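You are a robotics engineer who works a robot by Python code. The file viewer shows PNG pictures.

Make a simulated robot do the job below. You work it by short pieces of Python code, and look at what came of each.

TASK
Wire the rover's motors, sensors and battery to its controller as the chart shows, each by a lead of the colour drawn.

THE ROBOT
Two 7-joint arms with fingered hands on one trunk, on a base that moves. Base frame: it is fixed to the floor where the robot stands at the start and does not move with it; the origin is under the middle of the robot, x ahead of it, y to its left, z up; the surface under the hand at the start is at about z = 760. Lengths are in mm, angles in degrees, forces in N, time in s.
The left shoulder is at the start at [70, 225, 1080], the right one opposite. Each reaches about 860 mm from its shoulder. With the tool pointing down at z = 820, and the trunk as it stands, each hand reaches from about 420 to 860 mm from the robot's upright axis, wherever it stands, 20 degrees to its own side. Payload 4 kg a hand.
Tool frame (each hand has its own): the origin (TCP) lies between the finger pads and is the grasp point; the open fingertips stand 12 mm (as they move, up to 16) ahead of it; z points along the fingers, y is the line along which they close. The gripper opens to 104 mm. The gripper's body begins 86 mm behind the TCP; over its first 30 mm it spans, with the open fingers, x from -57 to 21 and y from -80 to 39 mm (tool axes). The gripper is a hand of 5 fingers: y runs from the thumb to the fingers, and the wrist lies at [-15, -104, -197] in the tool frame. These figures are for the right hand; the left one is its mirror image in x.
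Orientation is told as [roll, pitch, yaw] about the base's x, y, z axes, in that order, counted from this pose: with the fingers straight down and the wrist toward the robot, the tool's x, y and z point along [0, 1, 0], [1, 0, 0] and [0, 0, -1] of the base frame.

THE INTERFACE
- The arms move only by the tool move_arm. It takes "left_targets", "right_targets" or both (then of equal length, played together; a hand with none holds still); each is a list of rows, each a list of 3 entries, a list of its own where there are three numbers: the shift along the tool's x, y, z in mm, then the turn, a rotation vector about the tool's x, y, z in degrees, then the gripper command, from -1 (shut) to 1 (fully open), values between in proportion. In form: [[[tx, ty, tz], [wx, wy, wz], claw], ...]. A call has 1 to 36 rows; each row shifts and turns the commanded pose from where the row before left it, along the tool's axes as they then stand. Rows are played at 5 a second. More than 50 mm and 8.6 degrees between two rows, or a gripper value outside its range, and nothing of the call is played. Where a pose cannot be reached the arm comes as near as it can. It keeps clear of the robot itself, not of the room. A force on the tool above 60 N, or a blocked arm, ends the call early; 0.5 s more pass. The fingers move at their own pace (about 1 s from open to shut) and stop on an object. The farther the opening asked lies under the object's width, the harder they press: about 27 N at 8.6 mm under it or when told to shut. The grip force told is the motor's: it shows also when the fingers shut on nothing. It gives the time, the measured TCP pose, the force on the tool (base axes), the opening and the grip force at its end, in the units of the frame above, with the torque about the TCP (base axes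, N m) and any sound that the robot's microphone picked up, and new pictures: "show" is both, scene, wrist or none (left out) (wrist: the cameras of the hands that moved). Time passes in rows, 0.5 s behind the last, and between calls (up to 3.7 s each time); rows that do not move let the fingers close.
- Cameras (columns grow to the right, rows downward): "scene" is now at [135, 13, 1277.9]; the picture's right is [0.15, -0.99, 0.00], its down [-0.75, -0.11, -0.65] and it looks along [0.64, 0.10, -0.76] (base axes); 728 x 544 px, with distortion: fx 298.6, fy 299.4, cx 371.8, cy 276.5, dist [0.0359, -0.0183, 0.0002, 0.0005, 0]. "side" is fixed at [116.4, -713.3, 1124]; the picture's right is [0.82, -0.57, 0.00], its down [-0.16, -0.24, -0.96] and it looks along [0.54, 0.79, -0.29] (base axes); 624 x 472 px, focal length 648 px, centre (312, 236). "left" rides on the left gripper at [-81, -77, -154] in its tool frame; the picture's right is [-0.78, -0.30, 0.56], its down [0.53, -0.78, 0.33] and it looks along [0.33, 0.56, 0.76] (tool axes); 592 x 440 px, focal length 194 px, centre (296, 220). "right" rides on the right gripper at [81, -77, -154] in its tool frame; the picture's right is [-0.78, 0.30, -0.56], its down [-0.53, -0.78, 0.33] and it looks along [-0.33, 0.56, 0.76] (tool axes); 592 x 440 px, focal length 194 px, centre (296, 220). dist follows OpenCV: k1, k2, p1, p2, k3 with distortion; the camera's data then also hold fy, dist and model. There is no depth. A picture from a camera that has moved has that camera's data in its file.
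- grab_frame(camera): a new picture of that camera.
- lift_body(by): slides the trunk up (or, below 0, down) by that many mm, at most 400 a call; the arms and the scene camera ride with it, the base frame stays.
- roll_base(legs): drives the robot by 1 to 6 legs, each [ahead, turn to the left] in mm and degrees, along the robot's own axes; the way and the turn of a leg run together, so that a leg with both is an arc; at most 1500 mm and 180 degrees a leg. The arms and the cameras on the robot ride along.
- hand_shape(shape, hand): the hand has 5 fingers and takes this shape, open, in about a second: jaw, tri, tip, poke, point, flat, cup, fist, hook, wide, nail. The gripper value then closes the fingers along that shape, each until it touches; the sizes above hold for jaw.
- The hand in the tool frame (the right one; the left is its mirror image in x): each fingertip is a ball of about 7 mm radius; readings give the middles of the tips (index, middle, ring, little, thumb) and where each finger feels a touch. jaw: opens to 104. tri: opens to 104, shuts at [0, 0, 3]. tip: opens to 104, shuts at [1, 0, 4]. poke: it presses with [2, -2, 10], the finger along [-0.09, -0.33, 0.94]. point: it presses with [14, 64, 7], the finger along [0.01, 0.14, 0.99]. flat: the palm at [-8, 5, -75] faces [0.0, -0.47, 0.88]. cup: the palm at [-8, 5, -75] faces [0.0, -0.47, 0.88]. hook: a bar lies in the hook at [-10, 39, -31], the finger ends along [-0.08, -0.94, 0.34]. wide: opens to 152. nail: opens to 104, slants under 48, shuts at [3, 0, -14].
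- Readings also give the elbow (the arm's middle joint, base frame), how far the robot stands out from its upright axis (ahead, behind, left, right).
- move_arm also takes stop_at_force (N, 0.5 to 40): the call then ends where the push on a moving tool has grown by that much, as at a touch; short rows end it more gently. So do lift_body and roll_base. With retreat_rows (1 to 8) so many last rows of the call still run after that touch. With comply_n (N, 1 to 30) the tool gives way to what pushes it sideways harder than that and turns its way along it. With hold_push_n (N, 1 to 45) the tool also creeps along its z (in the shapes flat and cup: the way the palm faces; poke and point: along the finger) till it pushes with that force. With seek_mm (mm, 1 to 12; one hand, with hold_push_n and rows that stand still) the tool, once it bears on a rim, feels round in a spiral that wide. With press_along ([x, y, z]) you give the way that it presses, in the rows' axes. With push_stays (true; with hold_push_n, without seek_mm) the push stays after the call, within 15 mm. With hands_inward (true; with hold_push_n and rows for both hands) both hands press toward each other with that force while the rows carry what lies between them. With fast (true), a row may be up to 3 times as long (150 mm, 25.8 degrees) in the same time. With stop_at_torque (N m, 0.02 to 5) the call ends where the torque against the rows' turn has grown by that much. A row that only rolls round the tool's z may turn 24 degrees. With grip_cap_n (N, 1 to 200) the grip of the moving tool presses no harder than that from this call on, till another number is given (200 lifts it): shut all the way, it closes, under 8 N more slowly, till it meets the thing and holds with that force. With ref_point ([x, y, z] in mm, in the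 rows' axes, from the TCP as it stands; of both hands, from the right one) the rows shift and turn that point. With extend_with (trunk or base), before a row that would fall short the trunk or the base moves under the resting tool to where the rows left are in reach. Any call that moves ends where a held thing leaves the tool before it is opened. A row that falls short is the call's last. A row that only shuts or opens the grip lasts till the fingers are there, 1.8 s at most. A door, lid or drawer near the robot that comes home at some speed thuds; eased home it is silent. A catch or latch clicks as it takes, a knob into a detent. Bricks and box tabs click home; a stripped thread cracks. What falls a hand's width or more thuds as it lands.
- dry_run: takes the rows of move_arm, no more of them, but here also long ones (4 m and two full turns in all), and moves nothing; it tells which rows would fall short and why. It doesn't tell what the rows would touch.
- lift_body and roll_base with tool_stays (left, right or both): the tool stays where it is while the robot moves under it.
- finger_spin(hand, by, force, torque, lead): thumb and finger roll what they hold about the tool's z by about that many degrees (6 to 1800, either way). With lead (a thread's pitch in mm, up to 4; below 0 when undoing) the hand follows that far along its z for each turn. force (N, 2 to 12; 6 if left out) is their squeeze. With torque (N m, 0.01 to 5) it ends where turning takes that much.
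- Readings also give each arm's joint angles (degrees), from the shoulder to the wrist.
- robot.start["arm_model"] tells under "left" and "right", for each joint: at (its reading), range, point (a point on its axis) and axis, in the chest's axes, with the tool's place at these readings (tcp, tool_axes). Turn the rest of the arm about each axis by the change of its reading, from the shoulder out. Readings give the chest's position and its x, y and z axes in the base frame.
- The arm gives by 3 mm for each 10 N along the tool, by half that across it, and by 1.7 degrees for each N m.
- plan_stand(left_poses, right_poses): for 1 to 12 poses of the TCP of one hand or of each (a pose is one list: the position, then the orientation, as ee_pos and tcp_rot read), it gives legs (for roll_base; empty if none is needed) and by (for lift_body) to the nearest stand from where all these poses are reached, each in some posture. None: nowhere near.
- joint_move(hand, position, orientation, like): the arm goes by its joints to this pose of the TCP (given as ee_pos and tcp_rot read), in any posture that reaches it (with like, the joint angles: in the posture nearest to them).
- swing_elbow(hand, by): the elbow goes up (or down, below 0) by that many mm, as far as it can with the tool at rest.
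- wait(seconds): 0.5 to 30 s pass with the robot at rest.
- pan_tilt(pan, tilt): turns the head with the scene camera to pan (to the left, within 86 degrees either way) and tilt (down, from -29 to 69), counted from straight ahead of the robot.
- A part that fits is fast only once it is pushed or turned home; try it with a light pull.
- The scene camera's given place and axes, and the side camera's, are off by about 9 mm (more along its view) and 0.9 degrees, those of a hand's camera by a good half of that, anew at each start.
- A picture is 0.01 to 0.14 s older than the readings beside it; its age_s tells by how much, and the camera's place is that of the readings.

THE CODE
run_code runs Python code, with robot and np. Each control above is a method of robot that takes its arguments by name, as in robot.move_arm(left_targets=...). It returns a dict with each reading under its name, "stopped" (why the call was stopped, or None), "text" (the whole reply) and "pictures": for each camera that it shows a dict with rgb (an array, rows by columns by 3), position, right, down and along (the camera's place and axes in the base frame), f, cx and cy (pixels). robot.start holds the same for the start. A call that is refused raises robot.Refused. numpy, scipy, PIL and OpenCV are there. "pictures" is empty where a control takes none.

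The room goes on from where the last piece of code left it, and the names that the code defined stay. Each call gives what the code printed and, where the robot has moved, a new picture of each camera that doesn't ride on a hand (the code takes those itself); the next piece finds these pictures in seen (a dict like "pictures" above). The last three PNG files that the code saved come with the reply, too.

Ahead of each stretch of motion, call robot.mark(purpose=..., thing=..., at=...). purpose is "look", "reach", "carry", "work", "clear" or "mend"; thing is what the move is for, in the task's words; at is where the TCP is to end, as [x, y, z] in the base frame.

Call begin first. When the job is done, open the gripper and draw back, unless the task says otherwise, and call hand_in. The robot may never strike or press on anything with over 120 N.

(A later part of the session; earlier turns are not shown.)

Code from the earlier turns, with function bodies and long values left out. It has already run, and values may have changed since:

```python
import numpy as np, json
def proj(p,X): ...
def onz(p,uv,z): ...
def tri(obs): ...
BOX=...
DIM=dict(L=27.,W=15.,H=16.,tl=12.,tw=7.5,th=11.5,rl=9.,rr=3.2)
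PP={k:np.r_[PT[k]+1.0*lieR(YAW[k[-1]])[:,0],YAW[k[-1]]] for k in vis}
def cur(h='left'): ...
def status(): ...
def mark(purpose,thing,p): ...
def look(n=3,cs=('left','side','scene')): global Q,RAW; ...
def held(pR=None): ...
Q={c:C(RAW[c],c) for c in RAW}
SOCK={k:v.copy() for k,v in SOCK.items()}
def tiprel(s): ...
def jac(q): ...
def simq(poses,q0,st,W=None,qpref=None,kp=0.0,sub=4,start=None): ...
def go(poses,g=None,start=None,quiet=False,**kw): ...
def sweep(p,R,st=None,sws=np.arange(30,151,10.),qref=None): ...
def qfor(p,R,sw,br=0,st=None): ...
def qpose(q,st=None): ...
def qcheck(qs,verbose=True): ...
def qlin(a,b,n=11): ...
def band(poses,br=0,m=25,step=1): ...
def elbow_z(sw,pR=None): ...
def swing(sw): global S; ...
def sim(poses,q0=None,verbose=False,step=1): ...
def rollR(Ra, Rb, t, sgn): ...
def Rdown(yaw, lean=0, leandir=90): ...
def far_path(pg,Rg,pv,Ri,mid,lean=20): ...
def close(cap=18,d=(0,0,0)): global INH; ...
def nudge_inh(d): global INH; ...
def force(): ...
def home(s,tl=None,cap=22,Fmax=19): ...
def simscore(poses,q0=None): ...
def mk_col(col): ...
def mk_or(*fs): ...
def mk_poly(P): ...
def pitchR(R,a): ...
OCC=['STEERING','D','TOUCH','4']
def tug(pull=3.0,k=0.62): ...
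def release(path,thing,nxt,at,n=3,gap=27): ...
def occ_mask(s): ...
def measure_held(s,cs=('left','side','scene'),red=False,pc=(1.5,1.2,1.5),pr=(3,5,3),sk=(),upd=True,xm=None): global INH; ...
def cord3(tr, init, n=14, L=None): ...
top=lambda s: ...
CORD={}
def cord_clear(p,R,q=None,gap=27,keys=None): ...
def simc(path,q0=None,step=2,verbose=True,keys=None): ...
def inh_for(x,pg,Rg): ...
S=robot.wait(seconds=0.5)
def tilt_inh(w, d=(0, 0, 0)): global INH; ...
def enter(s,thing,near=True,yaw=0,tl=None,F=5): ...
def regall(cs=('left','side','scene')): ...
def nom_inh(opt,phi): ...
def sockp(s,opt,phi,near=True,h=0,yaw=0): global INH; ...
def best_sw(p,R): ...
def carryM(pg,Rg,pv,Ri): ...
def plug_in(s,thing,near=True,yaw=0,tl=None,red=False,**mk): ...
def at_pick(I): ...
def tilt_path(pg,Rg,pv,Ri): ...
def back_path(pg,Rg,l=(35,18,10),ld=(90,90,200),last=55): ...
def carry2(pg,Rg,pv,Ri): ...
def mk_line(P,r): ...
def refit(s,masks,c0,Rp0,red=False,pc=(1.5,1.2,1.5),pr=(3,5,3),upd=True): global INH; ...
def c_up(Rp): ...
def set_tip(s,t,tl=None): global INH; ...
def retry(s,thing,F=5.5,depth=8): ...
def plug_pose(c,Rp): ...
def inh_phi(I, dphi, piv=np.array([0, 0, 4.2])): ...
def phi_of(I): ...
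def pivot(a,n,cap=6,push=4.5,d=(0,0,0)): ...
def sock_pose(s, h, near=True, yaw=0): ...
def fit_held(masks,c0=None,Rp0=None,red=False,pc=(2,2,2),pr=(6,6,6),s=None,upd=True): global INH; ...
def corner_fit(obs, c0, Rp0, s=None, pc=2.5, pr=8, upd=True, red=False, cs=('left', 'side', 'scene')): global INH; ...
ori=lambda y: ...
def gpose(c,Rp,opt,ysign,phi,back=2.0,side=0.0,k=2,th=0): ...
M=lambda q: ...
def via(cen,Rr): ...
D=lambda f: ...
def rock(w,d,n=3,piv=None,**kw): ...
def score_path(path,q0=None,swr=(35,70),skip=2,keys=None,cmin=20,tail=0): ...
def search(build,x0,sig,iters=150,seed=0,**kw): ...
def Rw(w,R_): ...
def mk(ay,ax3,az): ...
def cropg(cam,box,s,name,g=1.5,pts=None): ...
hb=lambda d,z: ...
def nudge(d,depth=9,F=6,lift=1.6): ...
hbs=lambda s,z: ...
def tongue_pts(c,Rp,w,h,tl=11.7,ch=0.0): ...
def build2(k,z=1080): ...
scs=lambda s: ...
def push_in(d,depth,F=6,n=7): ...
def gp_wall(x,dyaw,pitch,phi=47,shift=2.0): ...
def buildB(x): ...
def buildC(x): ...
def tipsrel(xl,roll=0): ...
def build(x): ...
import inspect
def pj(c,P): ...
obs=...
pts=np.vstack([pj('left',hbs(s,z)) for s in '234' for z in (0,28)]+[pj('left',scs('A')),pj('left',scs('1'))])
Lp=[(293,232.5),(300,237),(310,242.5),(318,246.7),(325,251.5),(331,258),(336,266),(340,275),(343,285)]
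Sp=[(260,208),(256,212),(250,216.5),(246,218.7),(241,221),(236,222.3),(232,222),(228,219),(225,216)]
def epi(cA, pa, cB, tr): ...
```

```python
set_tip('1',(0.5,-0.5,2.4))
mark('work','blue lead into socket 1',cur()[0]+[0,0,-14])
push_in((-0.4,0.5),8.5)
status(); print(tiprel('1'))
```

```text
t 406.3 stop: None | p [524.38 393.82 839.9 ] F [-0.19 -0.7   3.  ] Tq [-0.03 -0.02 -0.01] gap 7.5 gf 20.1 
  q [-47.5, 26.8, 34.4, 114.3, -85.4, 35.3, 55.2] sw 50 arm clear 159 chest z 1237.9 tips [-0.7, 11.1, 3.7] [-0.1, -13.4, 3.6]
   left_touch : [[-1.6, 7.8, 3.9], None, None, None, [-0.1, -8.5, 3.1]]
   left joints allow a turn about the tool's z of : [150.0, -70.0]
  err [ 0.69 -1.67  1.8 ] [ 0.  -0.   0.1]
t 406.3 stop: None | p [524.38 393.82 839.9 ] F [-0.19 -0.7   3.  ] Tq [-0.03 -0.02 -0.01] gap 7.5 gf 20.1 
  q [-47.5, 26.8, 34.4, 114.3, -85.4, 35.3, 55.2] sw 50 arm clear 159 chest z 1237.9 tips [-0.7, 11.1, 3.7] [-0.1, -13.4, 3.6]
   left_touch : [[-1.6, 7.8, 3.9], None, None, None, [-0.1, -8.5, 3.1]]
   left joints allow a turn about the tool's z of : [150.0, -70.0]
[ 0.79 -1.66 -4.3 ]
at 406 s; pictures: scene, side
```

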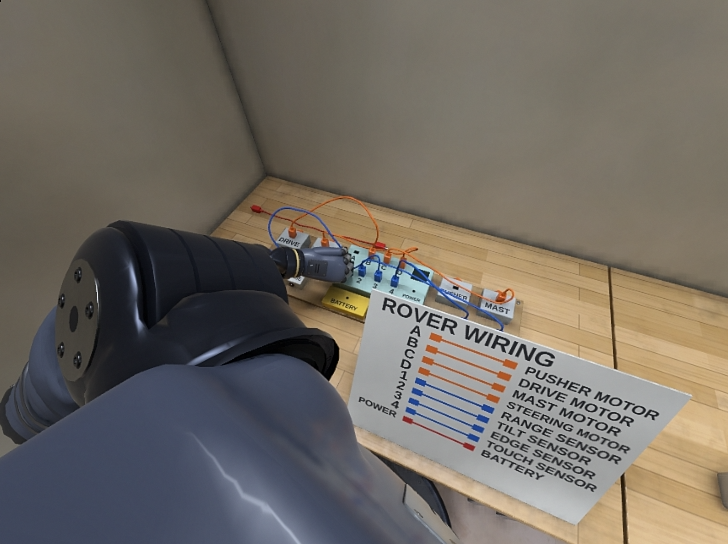

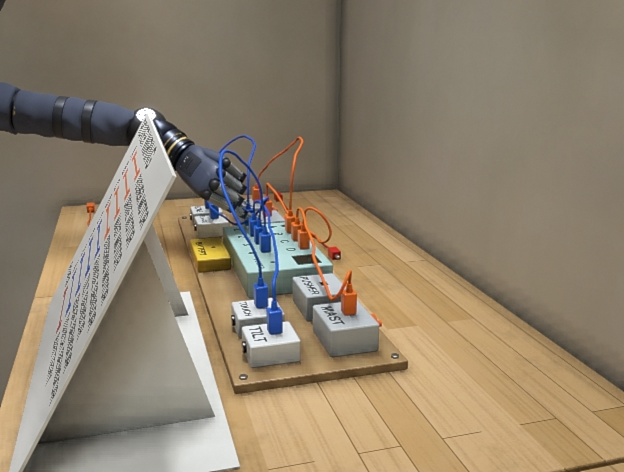

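```python
look(3,('left','side')); regall(('left','side'))
cropg('left',(265,225,350,285),11,'a.png',1.5,pts=np.vstack([pj('left',scs('1')),pj('left',hbs('1',7)),pj('left',hbs('1',35))]))
cropg('side',(232,192,268,235),16,'b.png',1.5,pts=np.vstack([pj('side',hbs('1',7)),pj('side',hbs('1',35)),pj('side',[SOCK['1']+[0,0,45]])]))
```

```text
no sockets
at 407 s; pictures: a.png, b.png
```

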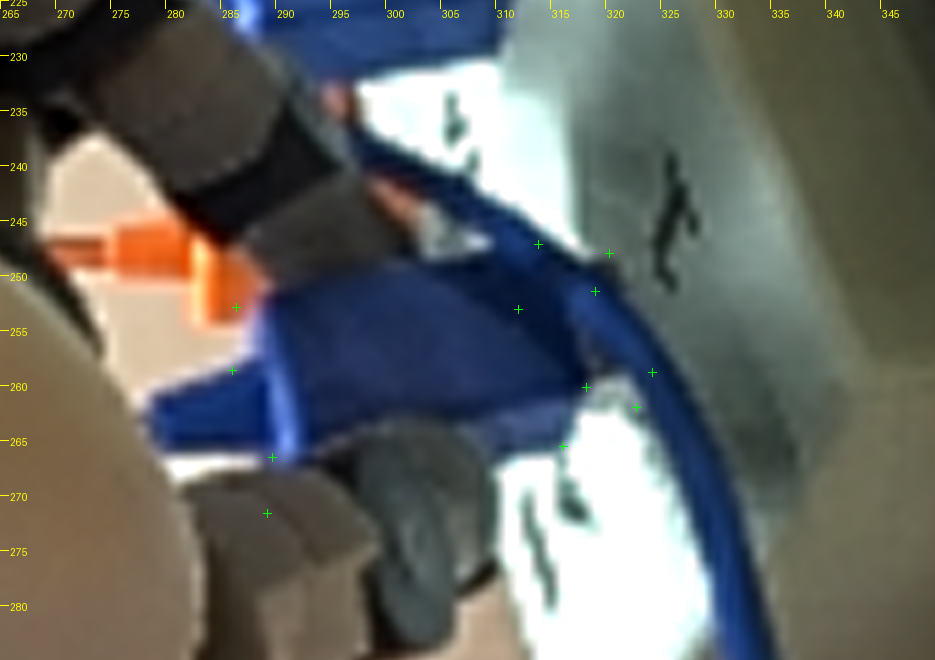

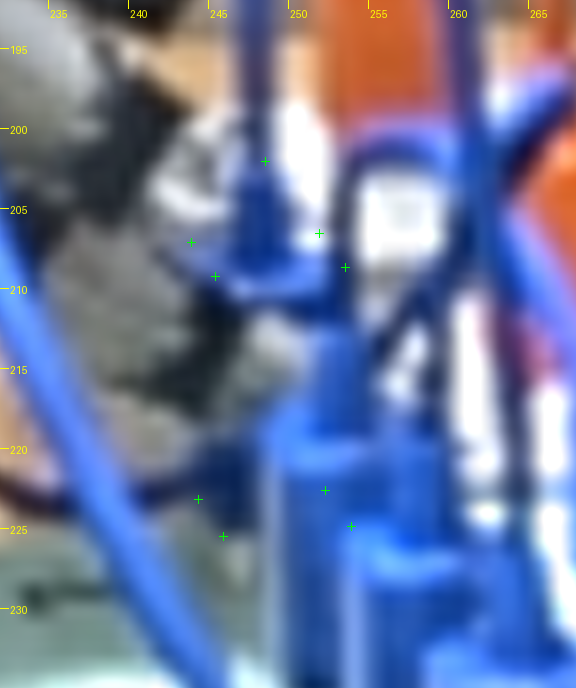

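```python
set_tip('1',(0,-0.6,-5.0))
rock((-4,0,0),(0,0.8,-7),4,SOCK['1']+[0,0,-3],stop_at_force=14,grip_cap_n=22)
print(tiprel('1'),force(),S.get('heard'))
```

```text
t 408.2 stop: None | p [524.41 394.67 834.8 ] F [ 0.1  -3.13 10.  ] Tq [-0.09 -0.    0.  ] gap 6.1 gf 22.2 
  q [-45.5, 24.7, 35.5, 111.1, -78.2, 38.9, 49.0] sw 48 arm clear 147 chest z 1237.7 tips [-1.0, 12.1, 5.1] [1.9, -11.6, 3.0]
   left_touch : [[-1.6, 9.5, 5.0], None, None, None, [2.0, -6.9, 2.9]]
   left joints allow a turn about the tool's z of : [150.0, -70.0]
  err [ 0.03 -2.1   2.  ] [-0.1  -0.21 -0.19]
[ 0.14 -2.11 -9.94] [ 0.1  -3.13 10.  ] None
at 408 s; pictures: scene, side
```

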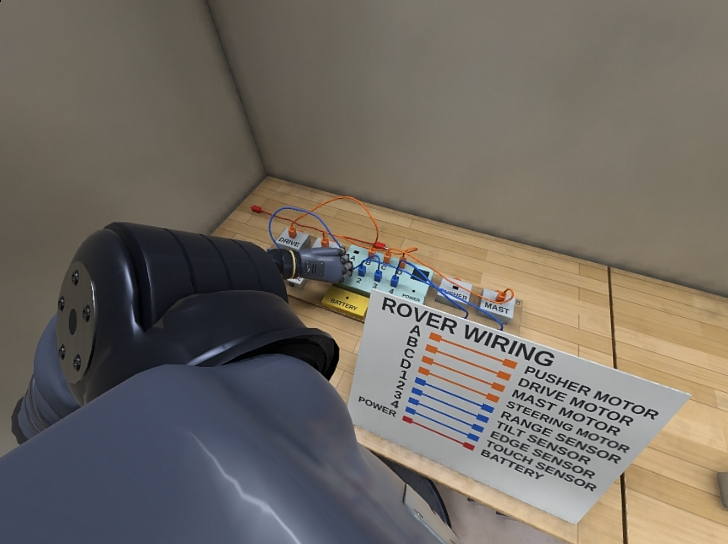

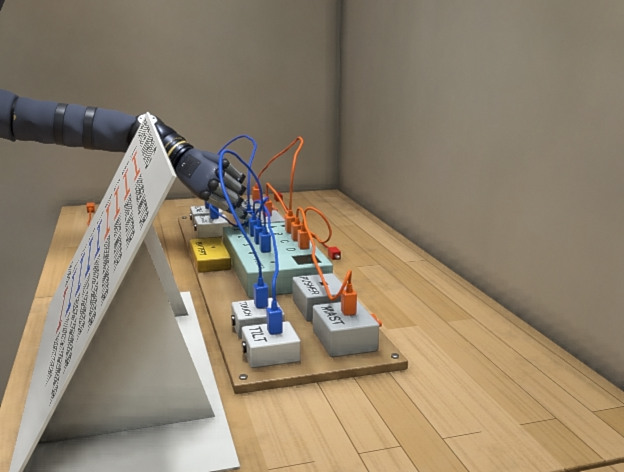

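```python
rock((-2.5,0,0),(0,0,-4.5),3,SOCK['1']+[0,0,-3])
print(tiprel('1'),force(),S.get('heard'))
look(3,('left','side')); regall(('left','side'))
cropg('left',(265,225,350,285),11,'a.png',1.5,pts=np.vstack([pj('left',scs('1')),pj('left',hbs('1',0)),pj('left',hbs('1',28))]))
cropg('side',(232,192,268,235),16,'b.png',1.5,pts=np.vstack([pj('side',hbs('1',0)),pj('side',hbs('1',28)),pj('side',[SOCK['1']+[0,0,38]])]))
```

```text
t 409.0 stop: None | p [524.79 395.74 831.2 ] F [ 0.32 -3.79  8.3 ] Tq [-0.09 -0.   -0.04] gap 6.0 gf 22.3 
  q [-44.1, 23.5, 36.0, 108.8, -74.8, 41.0, 46.0] sw 46 arm clear 137 chest z 1237.6 tips [-1.0, 12.1, 5.1] [2.1, -10.7, 1.6]
   left_touch : [[-1.2, 8.8, 5.1], None, None, None, [2.6, -7.0, 3.2]]
   left joints allow a turn about the tool's z of : [150.0, -70.0]
   heard : snap
  err [ 0.38 -0.05  0.97] [ 0.2  -0.05  0.2 ]
[  0.56  -2.33 -13.38] [ 0.32 -3.79  8.3 ] snap
no sockets
at 409 s; pictures: scene, side, a.png, b.png
```

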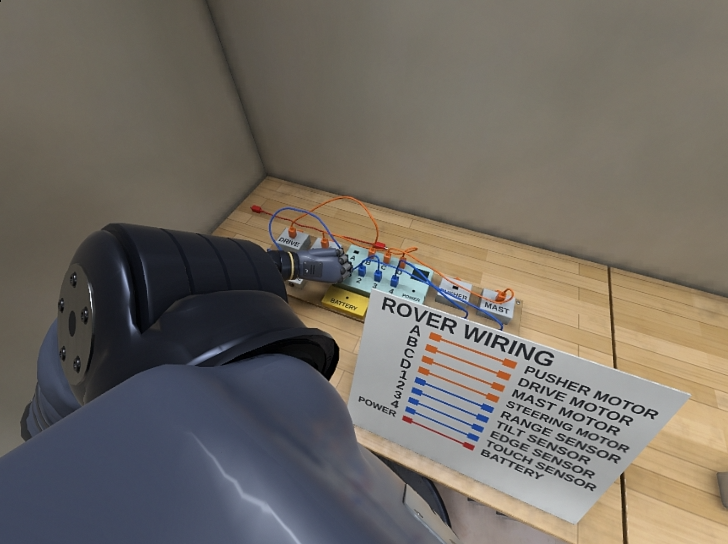

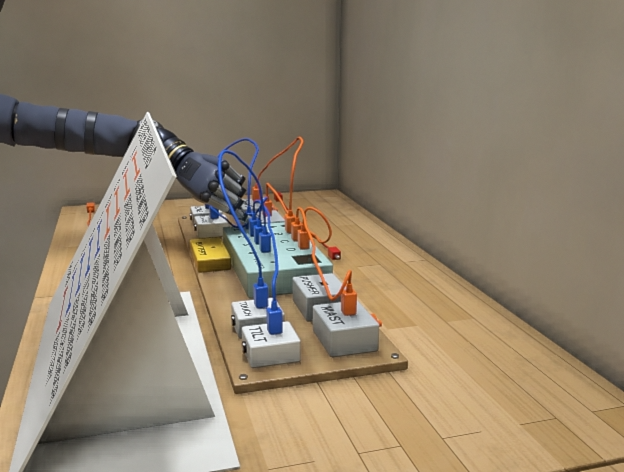

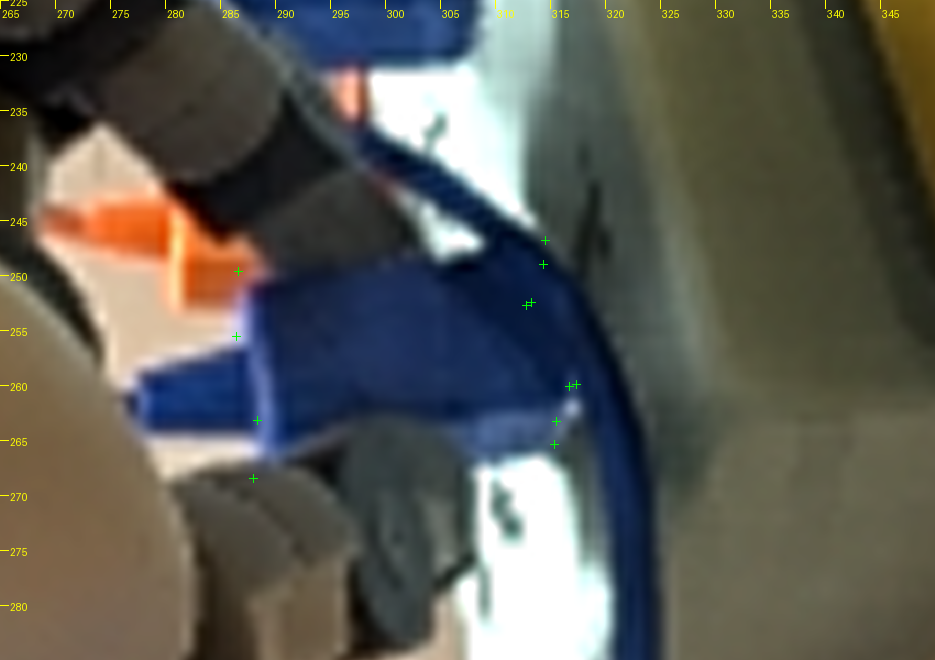

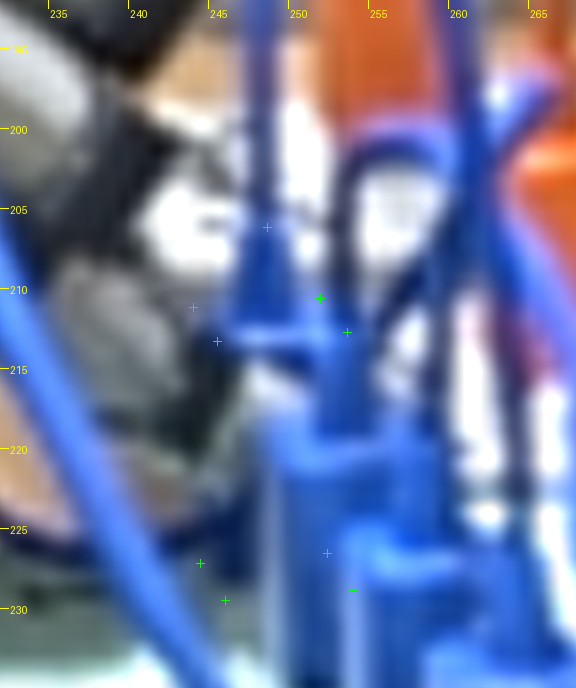

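```python
print(tug())
status()
OCC.append('1')
look(3); regall()
cropg('side',(170,110,330,270),6,'a.png',1.2)
cropg('scene',(230,180,400,320),6,'b.png',1.2)
cropg('left',(0,0,592,440),2,'c.png',1.2)
```

```text
tug: rose 1.7 F [ 0.1  -3.54 -2.21]
True
t 410.1 stop: None | p [523.56 395.97 832.9 ] F [ 0.19 -2.15 -1.9 ] Tq [-0.01  0.04 -0.03] gap 6.2 gf 22.1 
  q [-44.6, 24.0, 36.0, 109.6, -75.5, 40.6, 47.5] sw 46 arm clear 141 chest z 1237.5 tips [-1.2, 11.8, 5.0] [0.7, -12.2, 3.0]
   left_mean force : [-1.03, -3.39, -2.21]
   left_touch : [[-1.1, 9.4, 4.6], None, None, None, [0.9, -7.4, 3.5]]
   right_mean force : [0.07, 0.17, 0.45]
   left joints allow a turn about the tool's z of : [150.0, -80.0]
no sockets
at 410 s; pictures: scene, side, a.png, b.png, c.png
```

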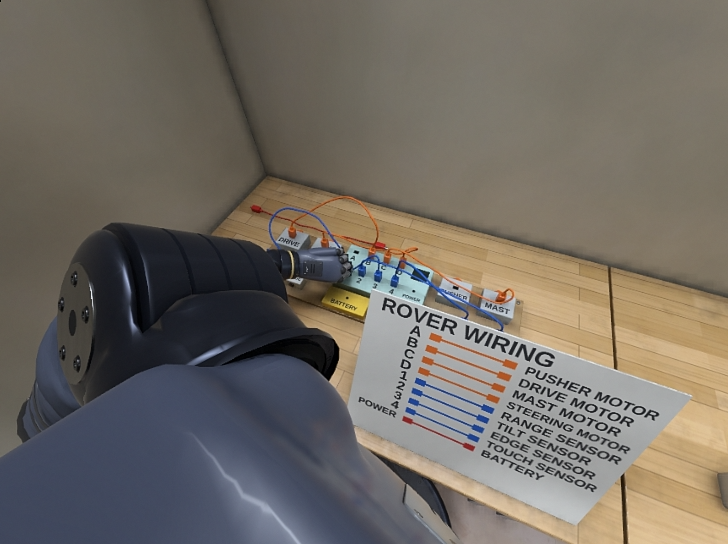

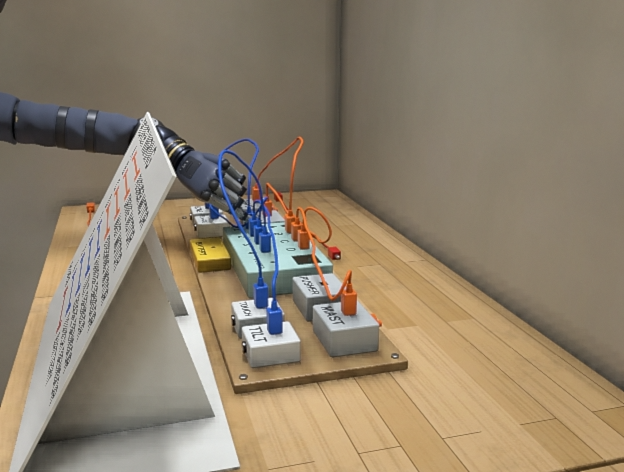

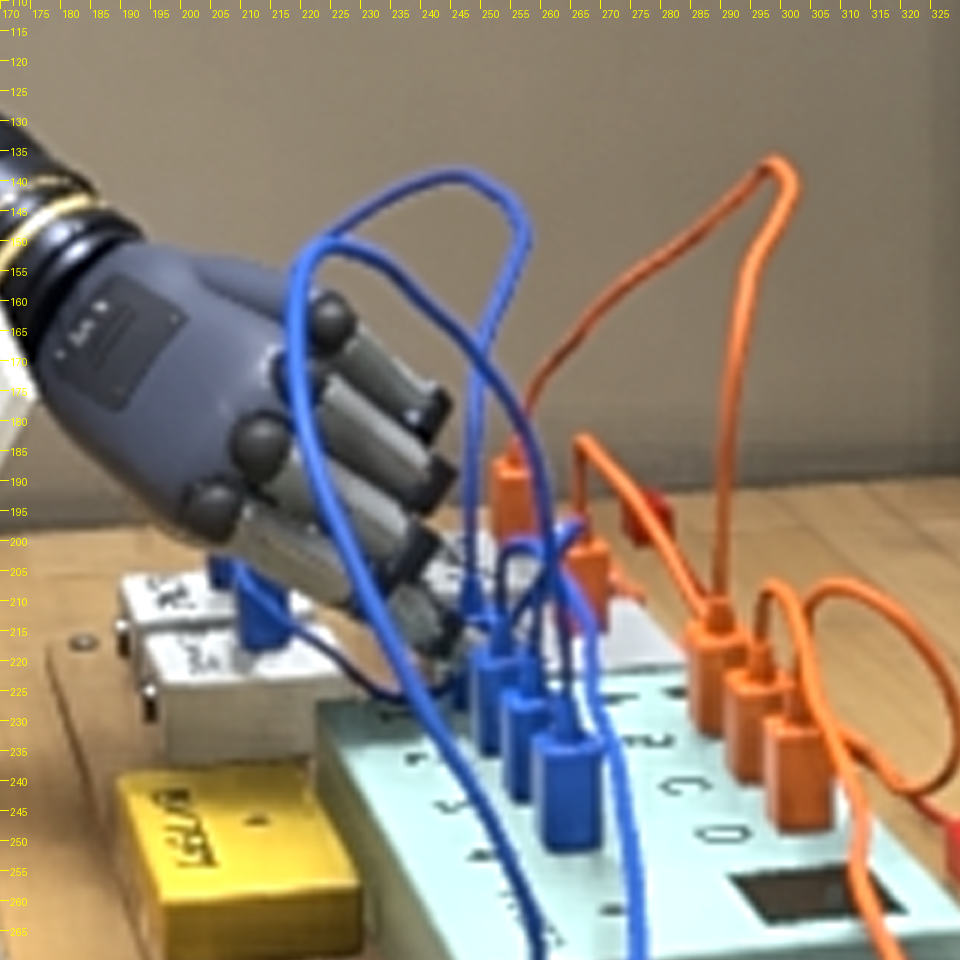

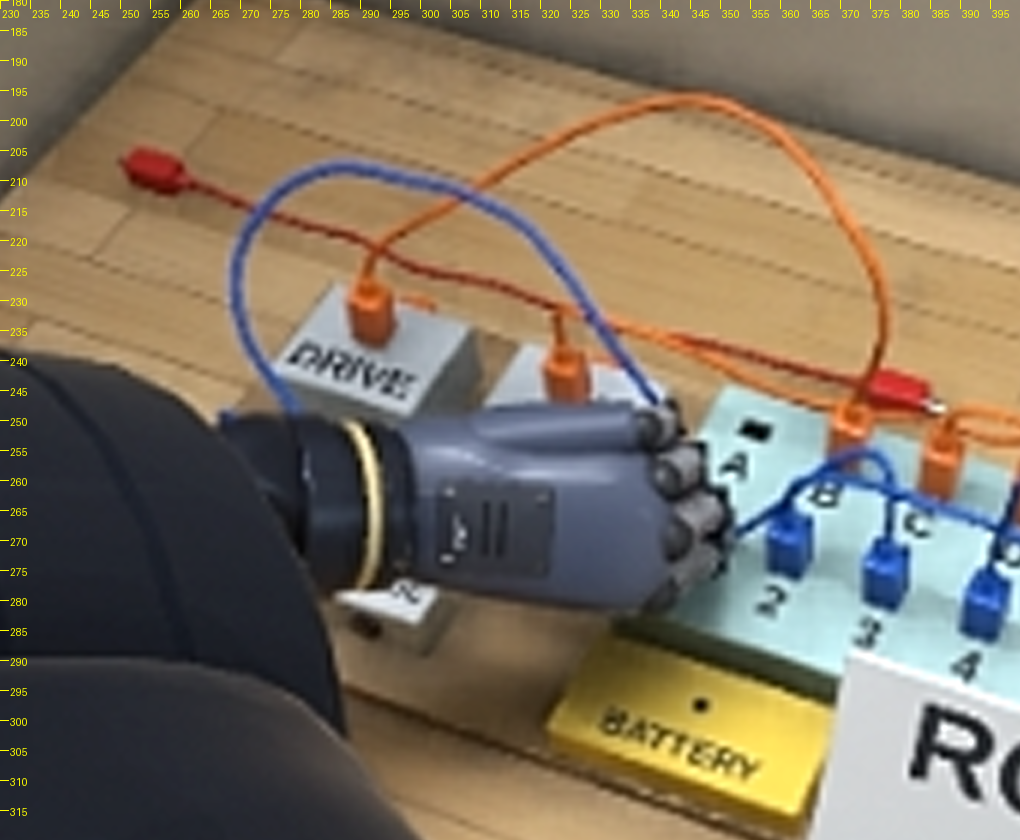

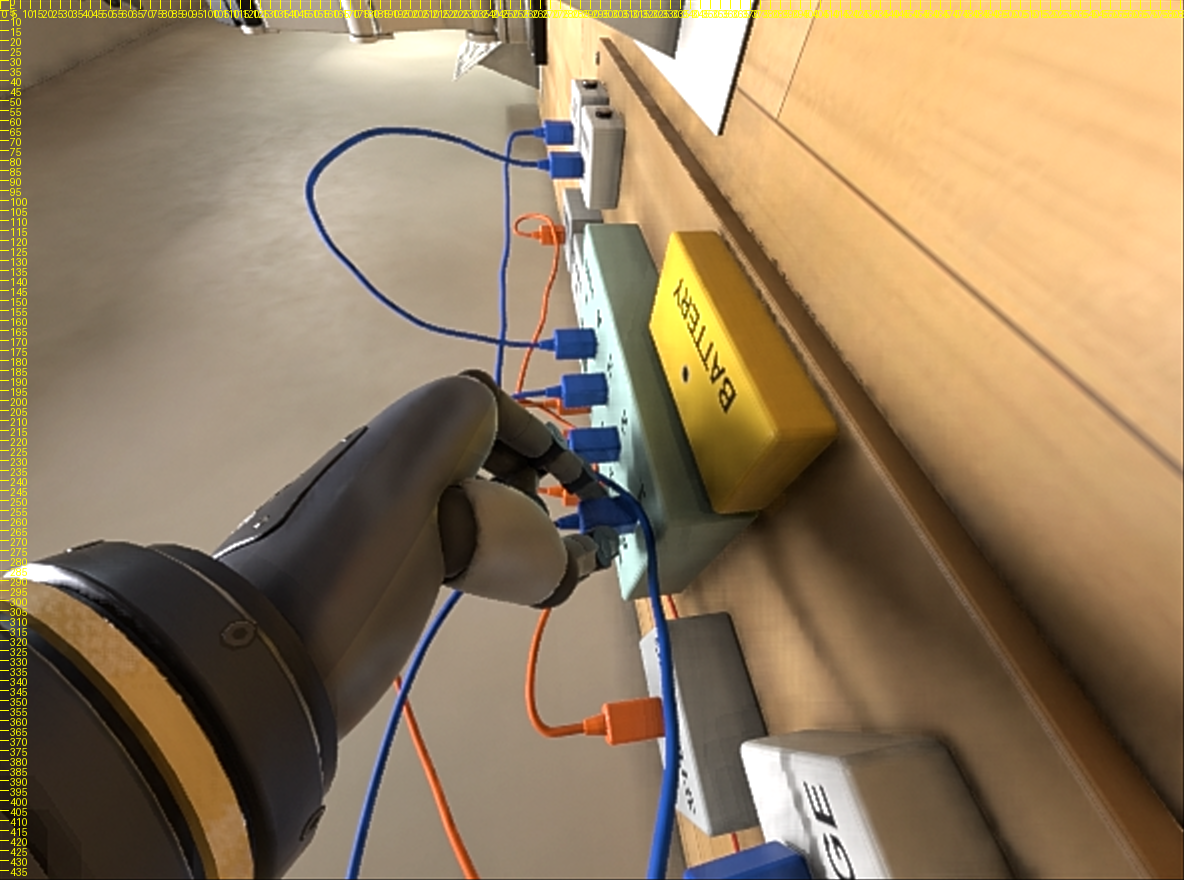

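```python
for k in CORD: print(k,np.array(CORD[k]).shape, np.array(CORD[k])[::max(1,len(CORD[k])//10)].round().tolist())
print(PP); print(BOX.keys())
```

```text
4 (96, 3) [[528.0, 268.0, 849.0], [527.0, 264.0, 884.0], [524.0, 256.0, 919.0], [508.0, 243.0, 948.0], [488.0, 224.0, 971.0], [468.0, 196.0, 980.0], [456.0, 166.0, 967.0], [453.0, 137.0, 944.0], [458.0, 115.0, 917.0], [468.0, 94.0, 889.0], [482.0, 91.0, 856.0]]
3 (120, 3) [[528.0, 310.0, 849.0], [543.0, 321.0, 883.0], [541.0, 340.0, 860.0], [527.0, 364.0, 846.0], [511.0, 388.0, 826.0], [495.0, 420.0, 823.0], [484.0, 454.0, 824.0], [475.0, 489.0, 829.0], [476.0, 521.0, 845.0], [483.0, 556.0, 846.0]]
D (120, 3) [[588.0, 268.0, 849.0], [591.0, 262.0, 877.0], [615.0, 241.0, 875.0], [630.0, 256.0, 844.0], [628.0, 287.0, 823.0], [617.0, 324.0, 827.0], [600.0, 357.0, 840.0], [584.0, 389.0, 857.0], [575.0, 424.0, 870.0], [574.0, 463.0, 872.0]]
B (84, 3) [[588.0, 352.0, 849.0], [586.0, 338.0, 883.0], [589.0, 337.0, 919.0], [601.0, 358.0, 944.0], [620.0, 388.0, 954.0], [621.0, 424.0, 956.0], [620.0, 458.0, 941.0], [612.0, 488.0, 922.0], [596.0, 516.0, 903.0], [585.0, 543.0, 881.0], [579.0, 569.0, 855.0]]
2 (120, 3) [[528.0, 352.0, 849.0], [530.0, 331.0, 876.0], [529.0, 294.0, 882.0], [531.0, 257.0, 874.0], [524.0, 221.0, 873.0], [517.0, 184.0, 875.0], [513.0, 148.0, 866.0], [508.0, 111.0, 864.0], [500.0, 74.0, 864.0], [491.0, 38.0, 860.0]]
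C (60, 3) [[587.0, 310.0, 849.0], [589.0, 303.0, 868.0], [590.0, 287.0, 872.0], [590.0, 244.0, 867.0], [585.0, 188.0, 855.0], [574.0, 125.0, 845.0], [563.0, 72.0, 845.0], [561.0, 37.0, 850.0], [569.0, 16.0, 869.0], [574.0, 17.0, 864.0]]
1 (80, 3) [[485.0, 513.0, 837.0], [474.0, 523.0, 862.0], [453.0, 540.0, 862.0], [430.0, 558.0, 859.0], [405.0, 579.0, 850.0], [380.0, 599.0, 836.0], [351.0, 623.0, 815.0], [331.0, 639.0, 791.0], [327.0, 664.0, 767.0], [363.0, 731.0, 762.0]]
{'B4R': array([ 668.52, -166.51,  767.  ,  -88.38]), 'B3R': array([798.13,   4.25, 767.  , -88.92]), 'B1R': array([696.14, 143.8 , 767.  , -88.98]), 'B2R': array([771.93, 108.19, 767.  , -89.35]), 'O4R': array([739.09, 185.31, 767.  , -90.79]), 'B4L': array([661.17, 248.62, 767.  ,  90.03]), 'B1L': array([692.12, 559.3 , 767.  ,  89.09]), 'B2L': array([773.05, 523.76, 767.  ,  88.16]), 'B3L': array([798.56, 420.72, 767.  ,  88.16]), 'O4L': array([739.33, 600.83, 767.  ,  90.14]), 'O3F': array([718.01, 707.93, 767.  ,  -1.77]), 'RR': array([666.31, 357.02, 767.  , -88.83]), 'RL': array([665.74, 771.55, 767.  ,  88.99]), 'O1R': array([257.24, 366.71, 767.  , -90.37]), 'O2R': array([384.7 , 352.45, 767.  , -90.49]), 'O1L': array([257.5 , 782.4 , 767.  ,  90.15]), 'O2L': array([390.08, 767.99, 767.  ,  90.33]), 'O3N': array([303.36, 708.91, 767.  , 180.84])}
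dict_keys(['table', 'board', 'ctl', 'bat', 'DRIVE_m', 'STEERING_m', 'PUSHER_m', 'MAST_m', 'EDGE_m', 'RANGE_m', 'TOUCH_m', 'TILT_m', 'RR'])
at 410 s; pictures: none, as the robot has not moved
```

```python
trs=[(Q['scene'],[(339,246),(333,238),(327,229),(320,220),(312,214),(300,210),(288,207.5),(279,210),(272,216),(269.5,225),(270,233),(274,241),(279,248)]),
(Q['side'],[(248.3,204),(248,195),(248.5,180),(250.5,167),(255,156),(257.5,149),(254,142),(246,139),(238,141.5),(230,146),(226,149)]),
(Q['left'],[(229,297),(215,320),(200,355),(187,395),(177,437)])]
init=[SOCK['1']+[0,0,37],SOCK['1']+[0,5,90],(545,450,950),(540,510,970),(500,550,940),(485,525,880),SOCK['RANGE']+[0,0,37]]
Cv=cord3(trs,init,14); CORD['1']=Cv; print(Cv[::8].round())
cropg('side',(170,110,330,270),6,'a.png',1.2,pts=pj('side',Cv[::3]))
cropg('scene',(230,180,400,320),6,'b.png',1.2,pts=pj('scene',Cv[::3]))
```

```text
cord length 369 cost 4.1
[[528. 394. 849.]
 [530. 405. 882.]
 [540. 430. 905.]
 [554. 457. 922.]
 [564. 490. 933.]
 [562. 525. 937.]
 [550. 558. 935.]
 [526. 577. 919.]
 [502. 571. 894.]
 [490. 551. 868.]
 [485. 524. 845.]]
at 410 s; pictures: a.png, b.png
```

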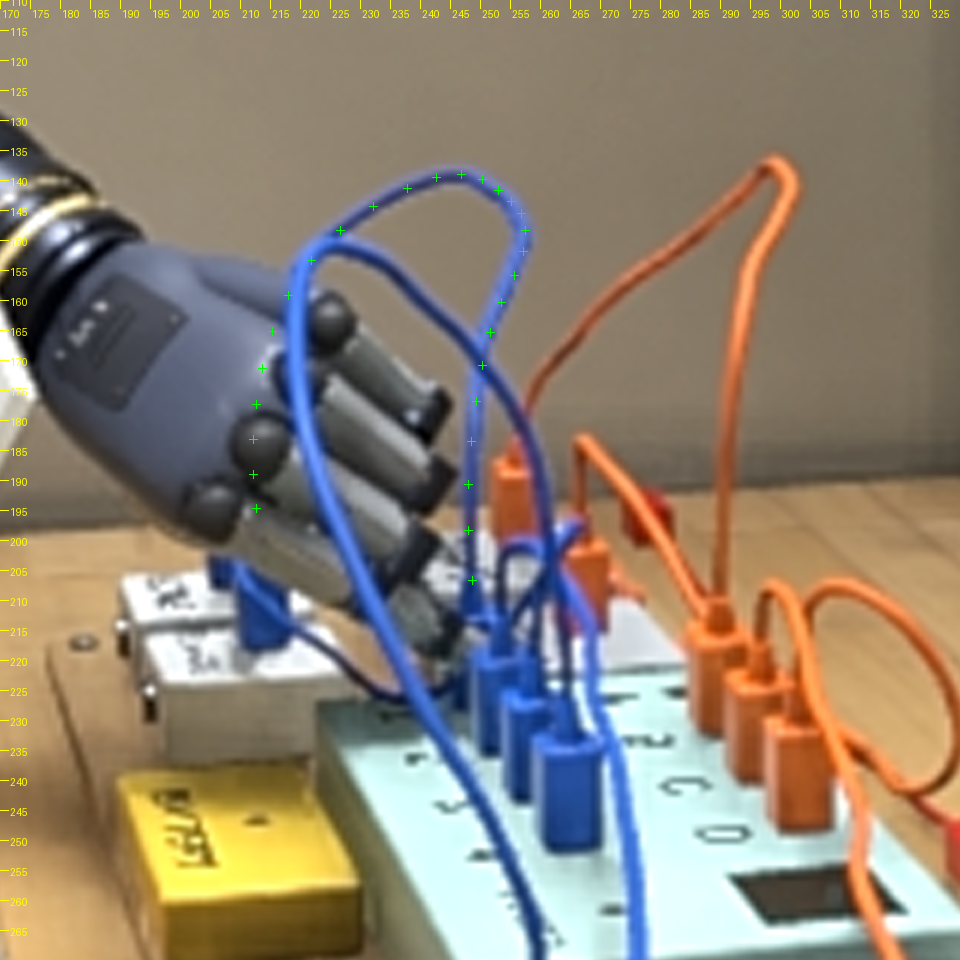

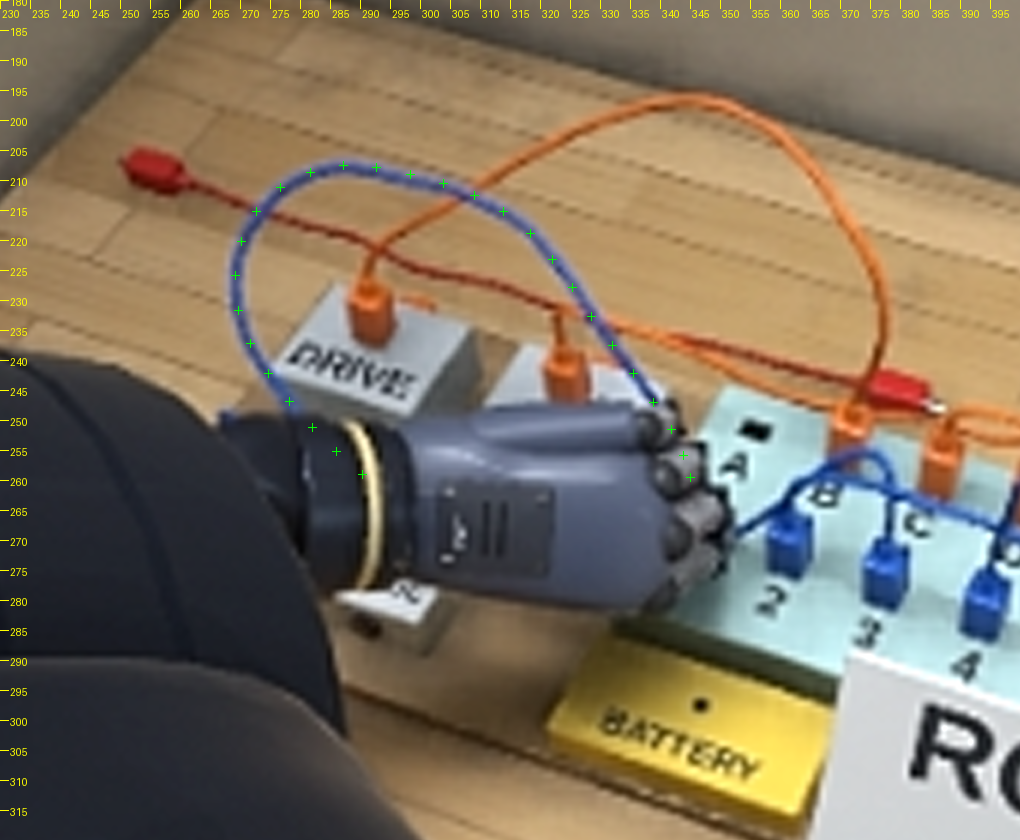

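```python
cropg('scene',(280,185,540,335),4,'a.png',1.1,pts=np.vstack([pj('scene',CORD[k][::4]) for k in 'DBC']))
cropg('side',(230,125,390,335),5,'b.png',1.1,pts=np.vstack([pj('side',CORD[k][::4]) for k in 'DBC']))
```

```text
at 410 s; pictures: a.png, b.png
```

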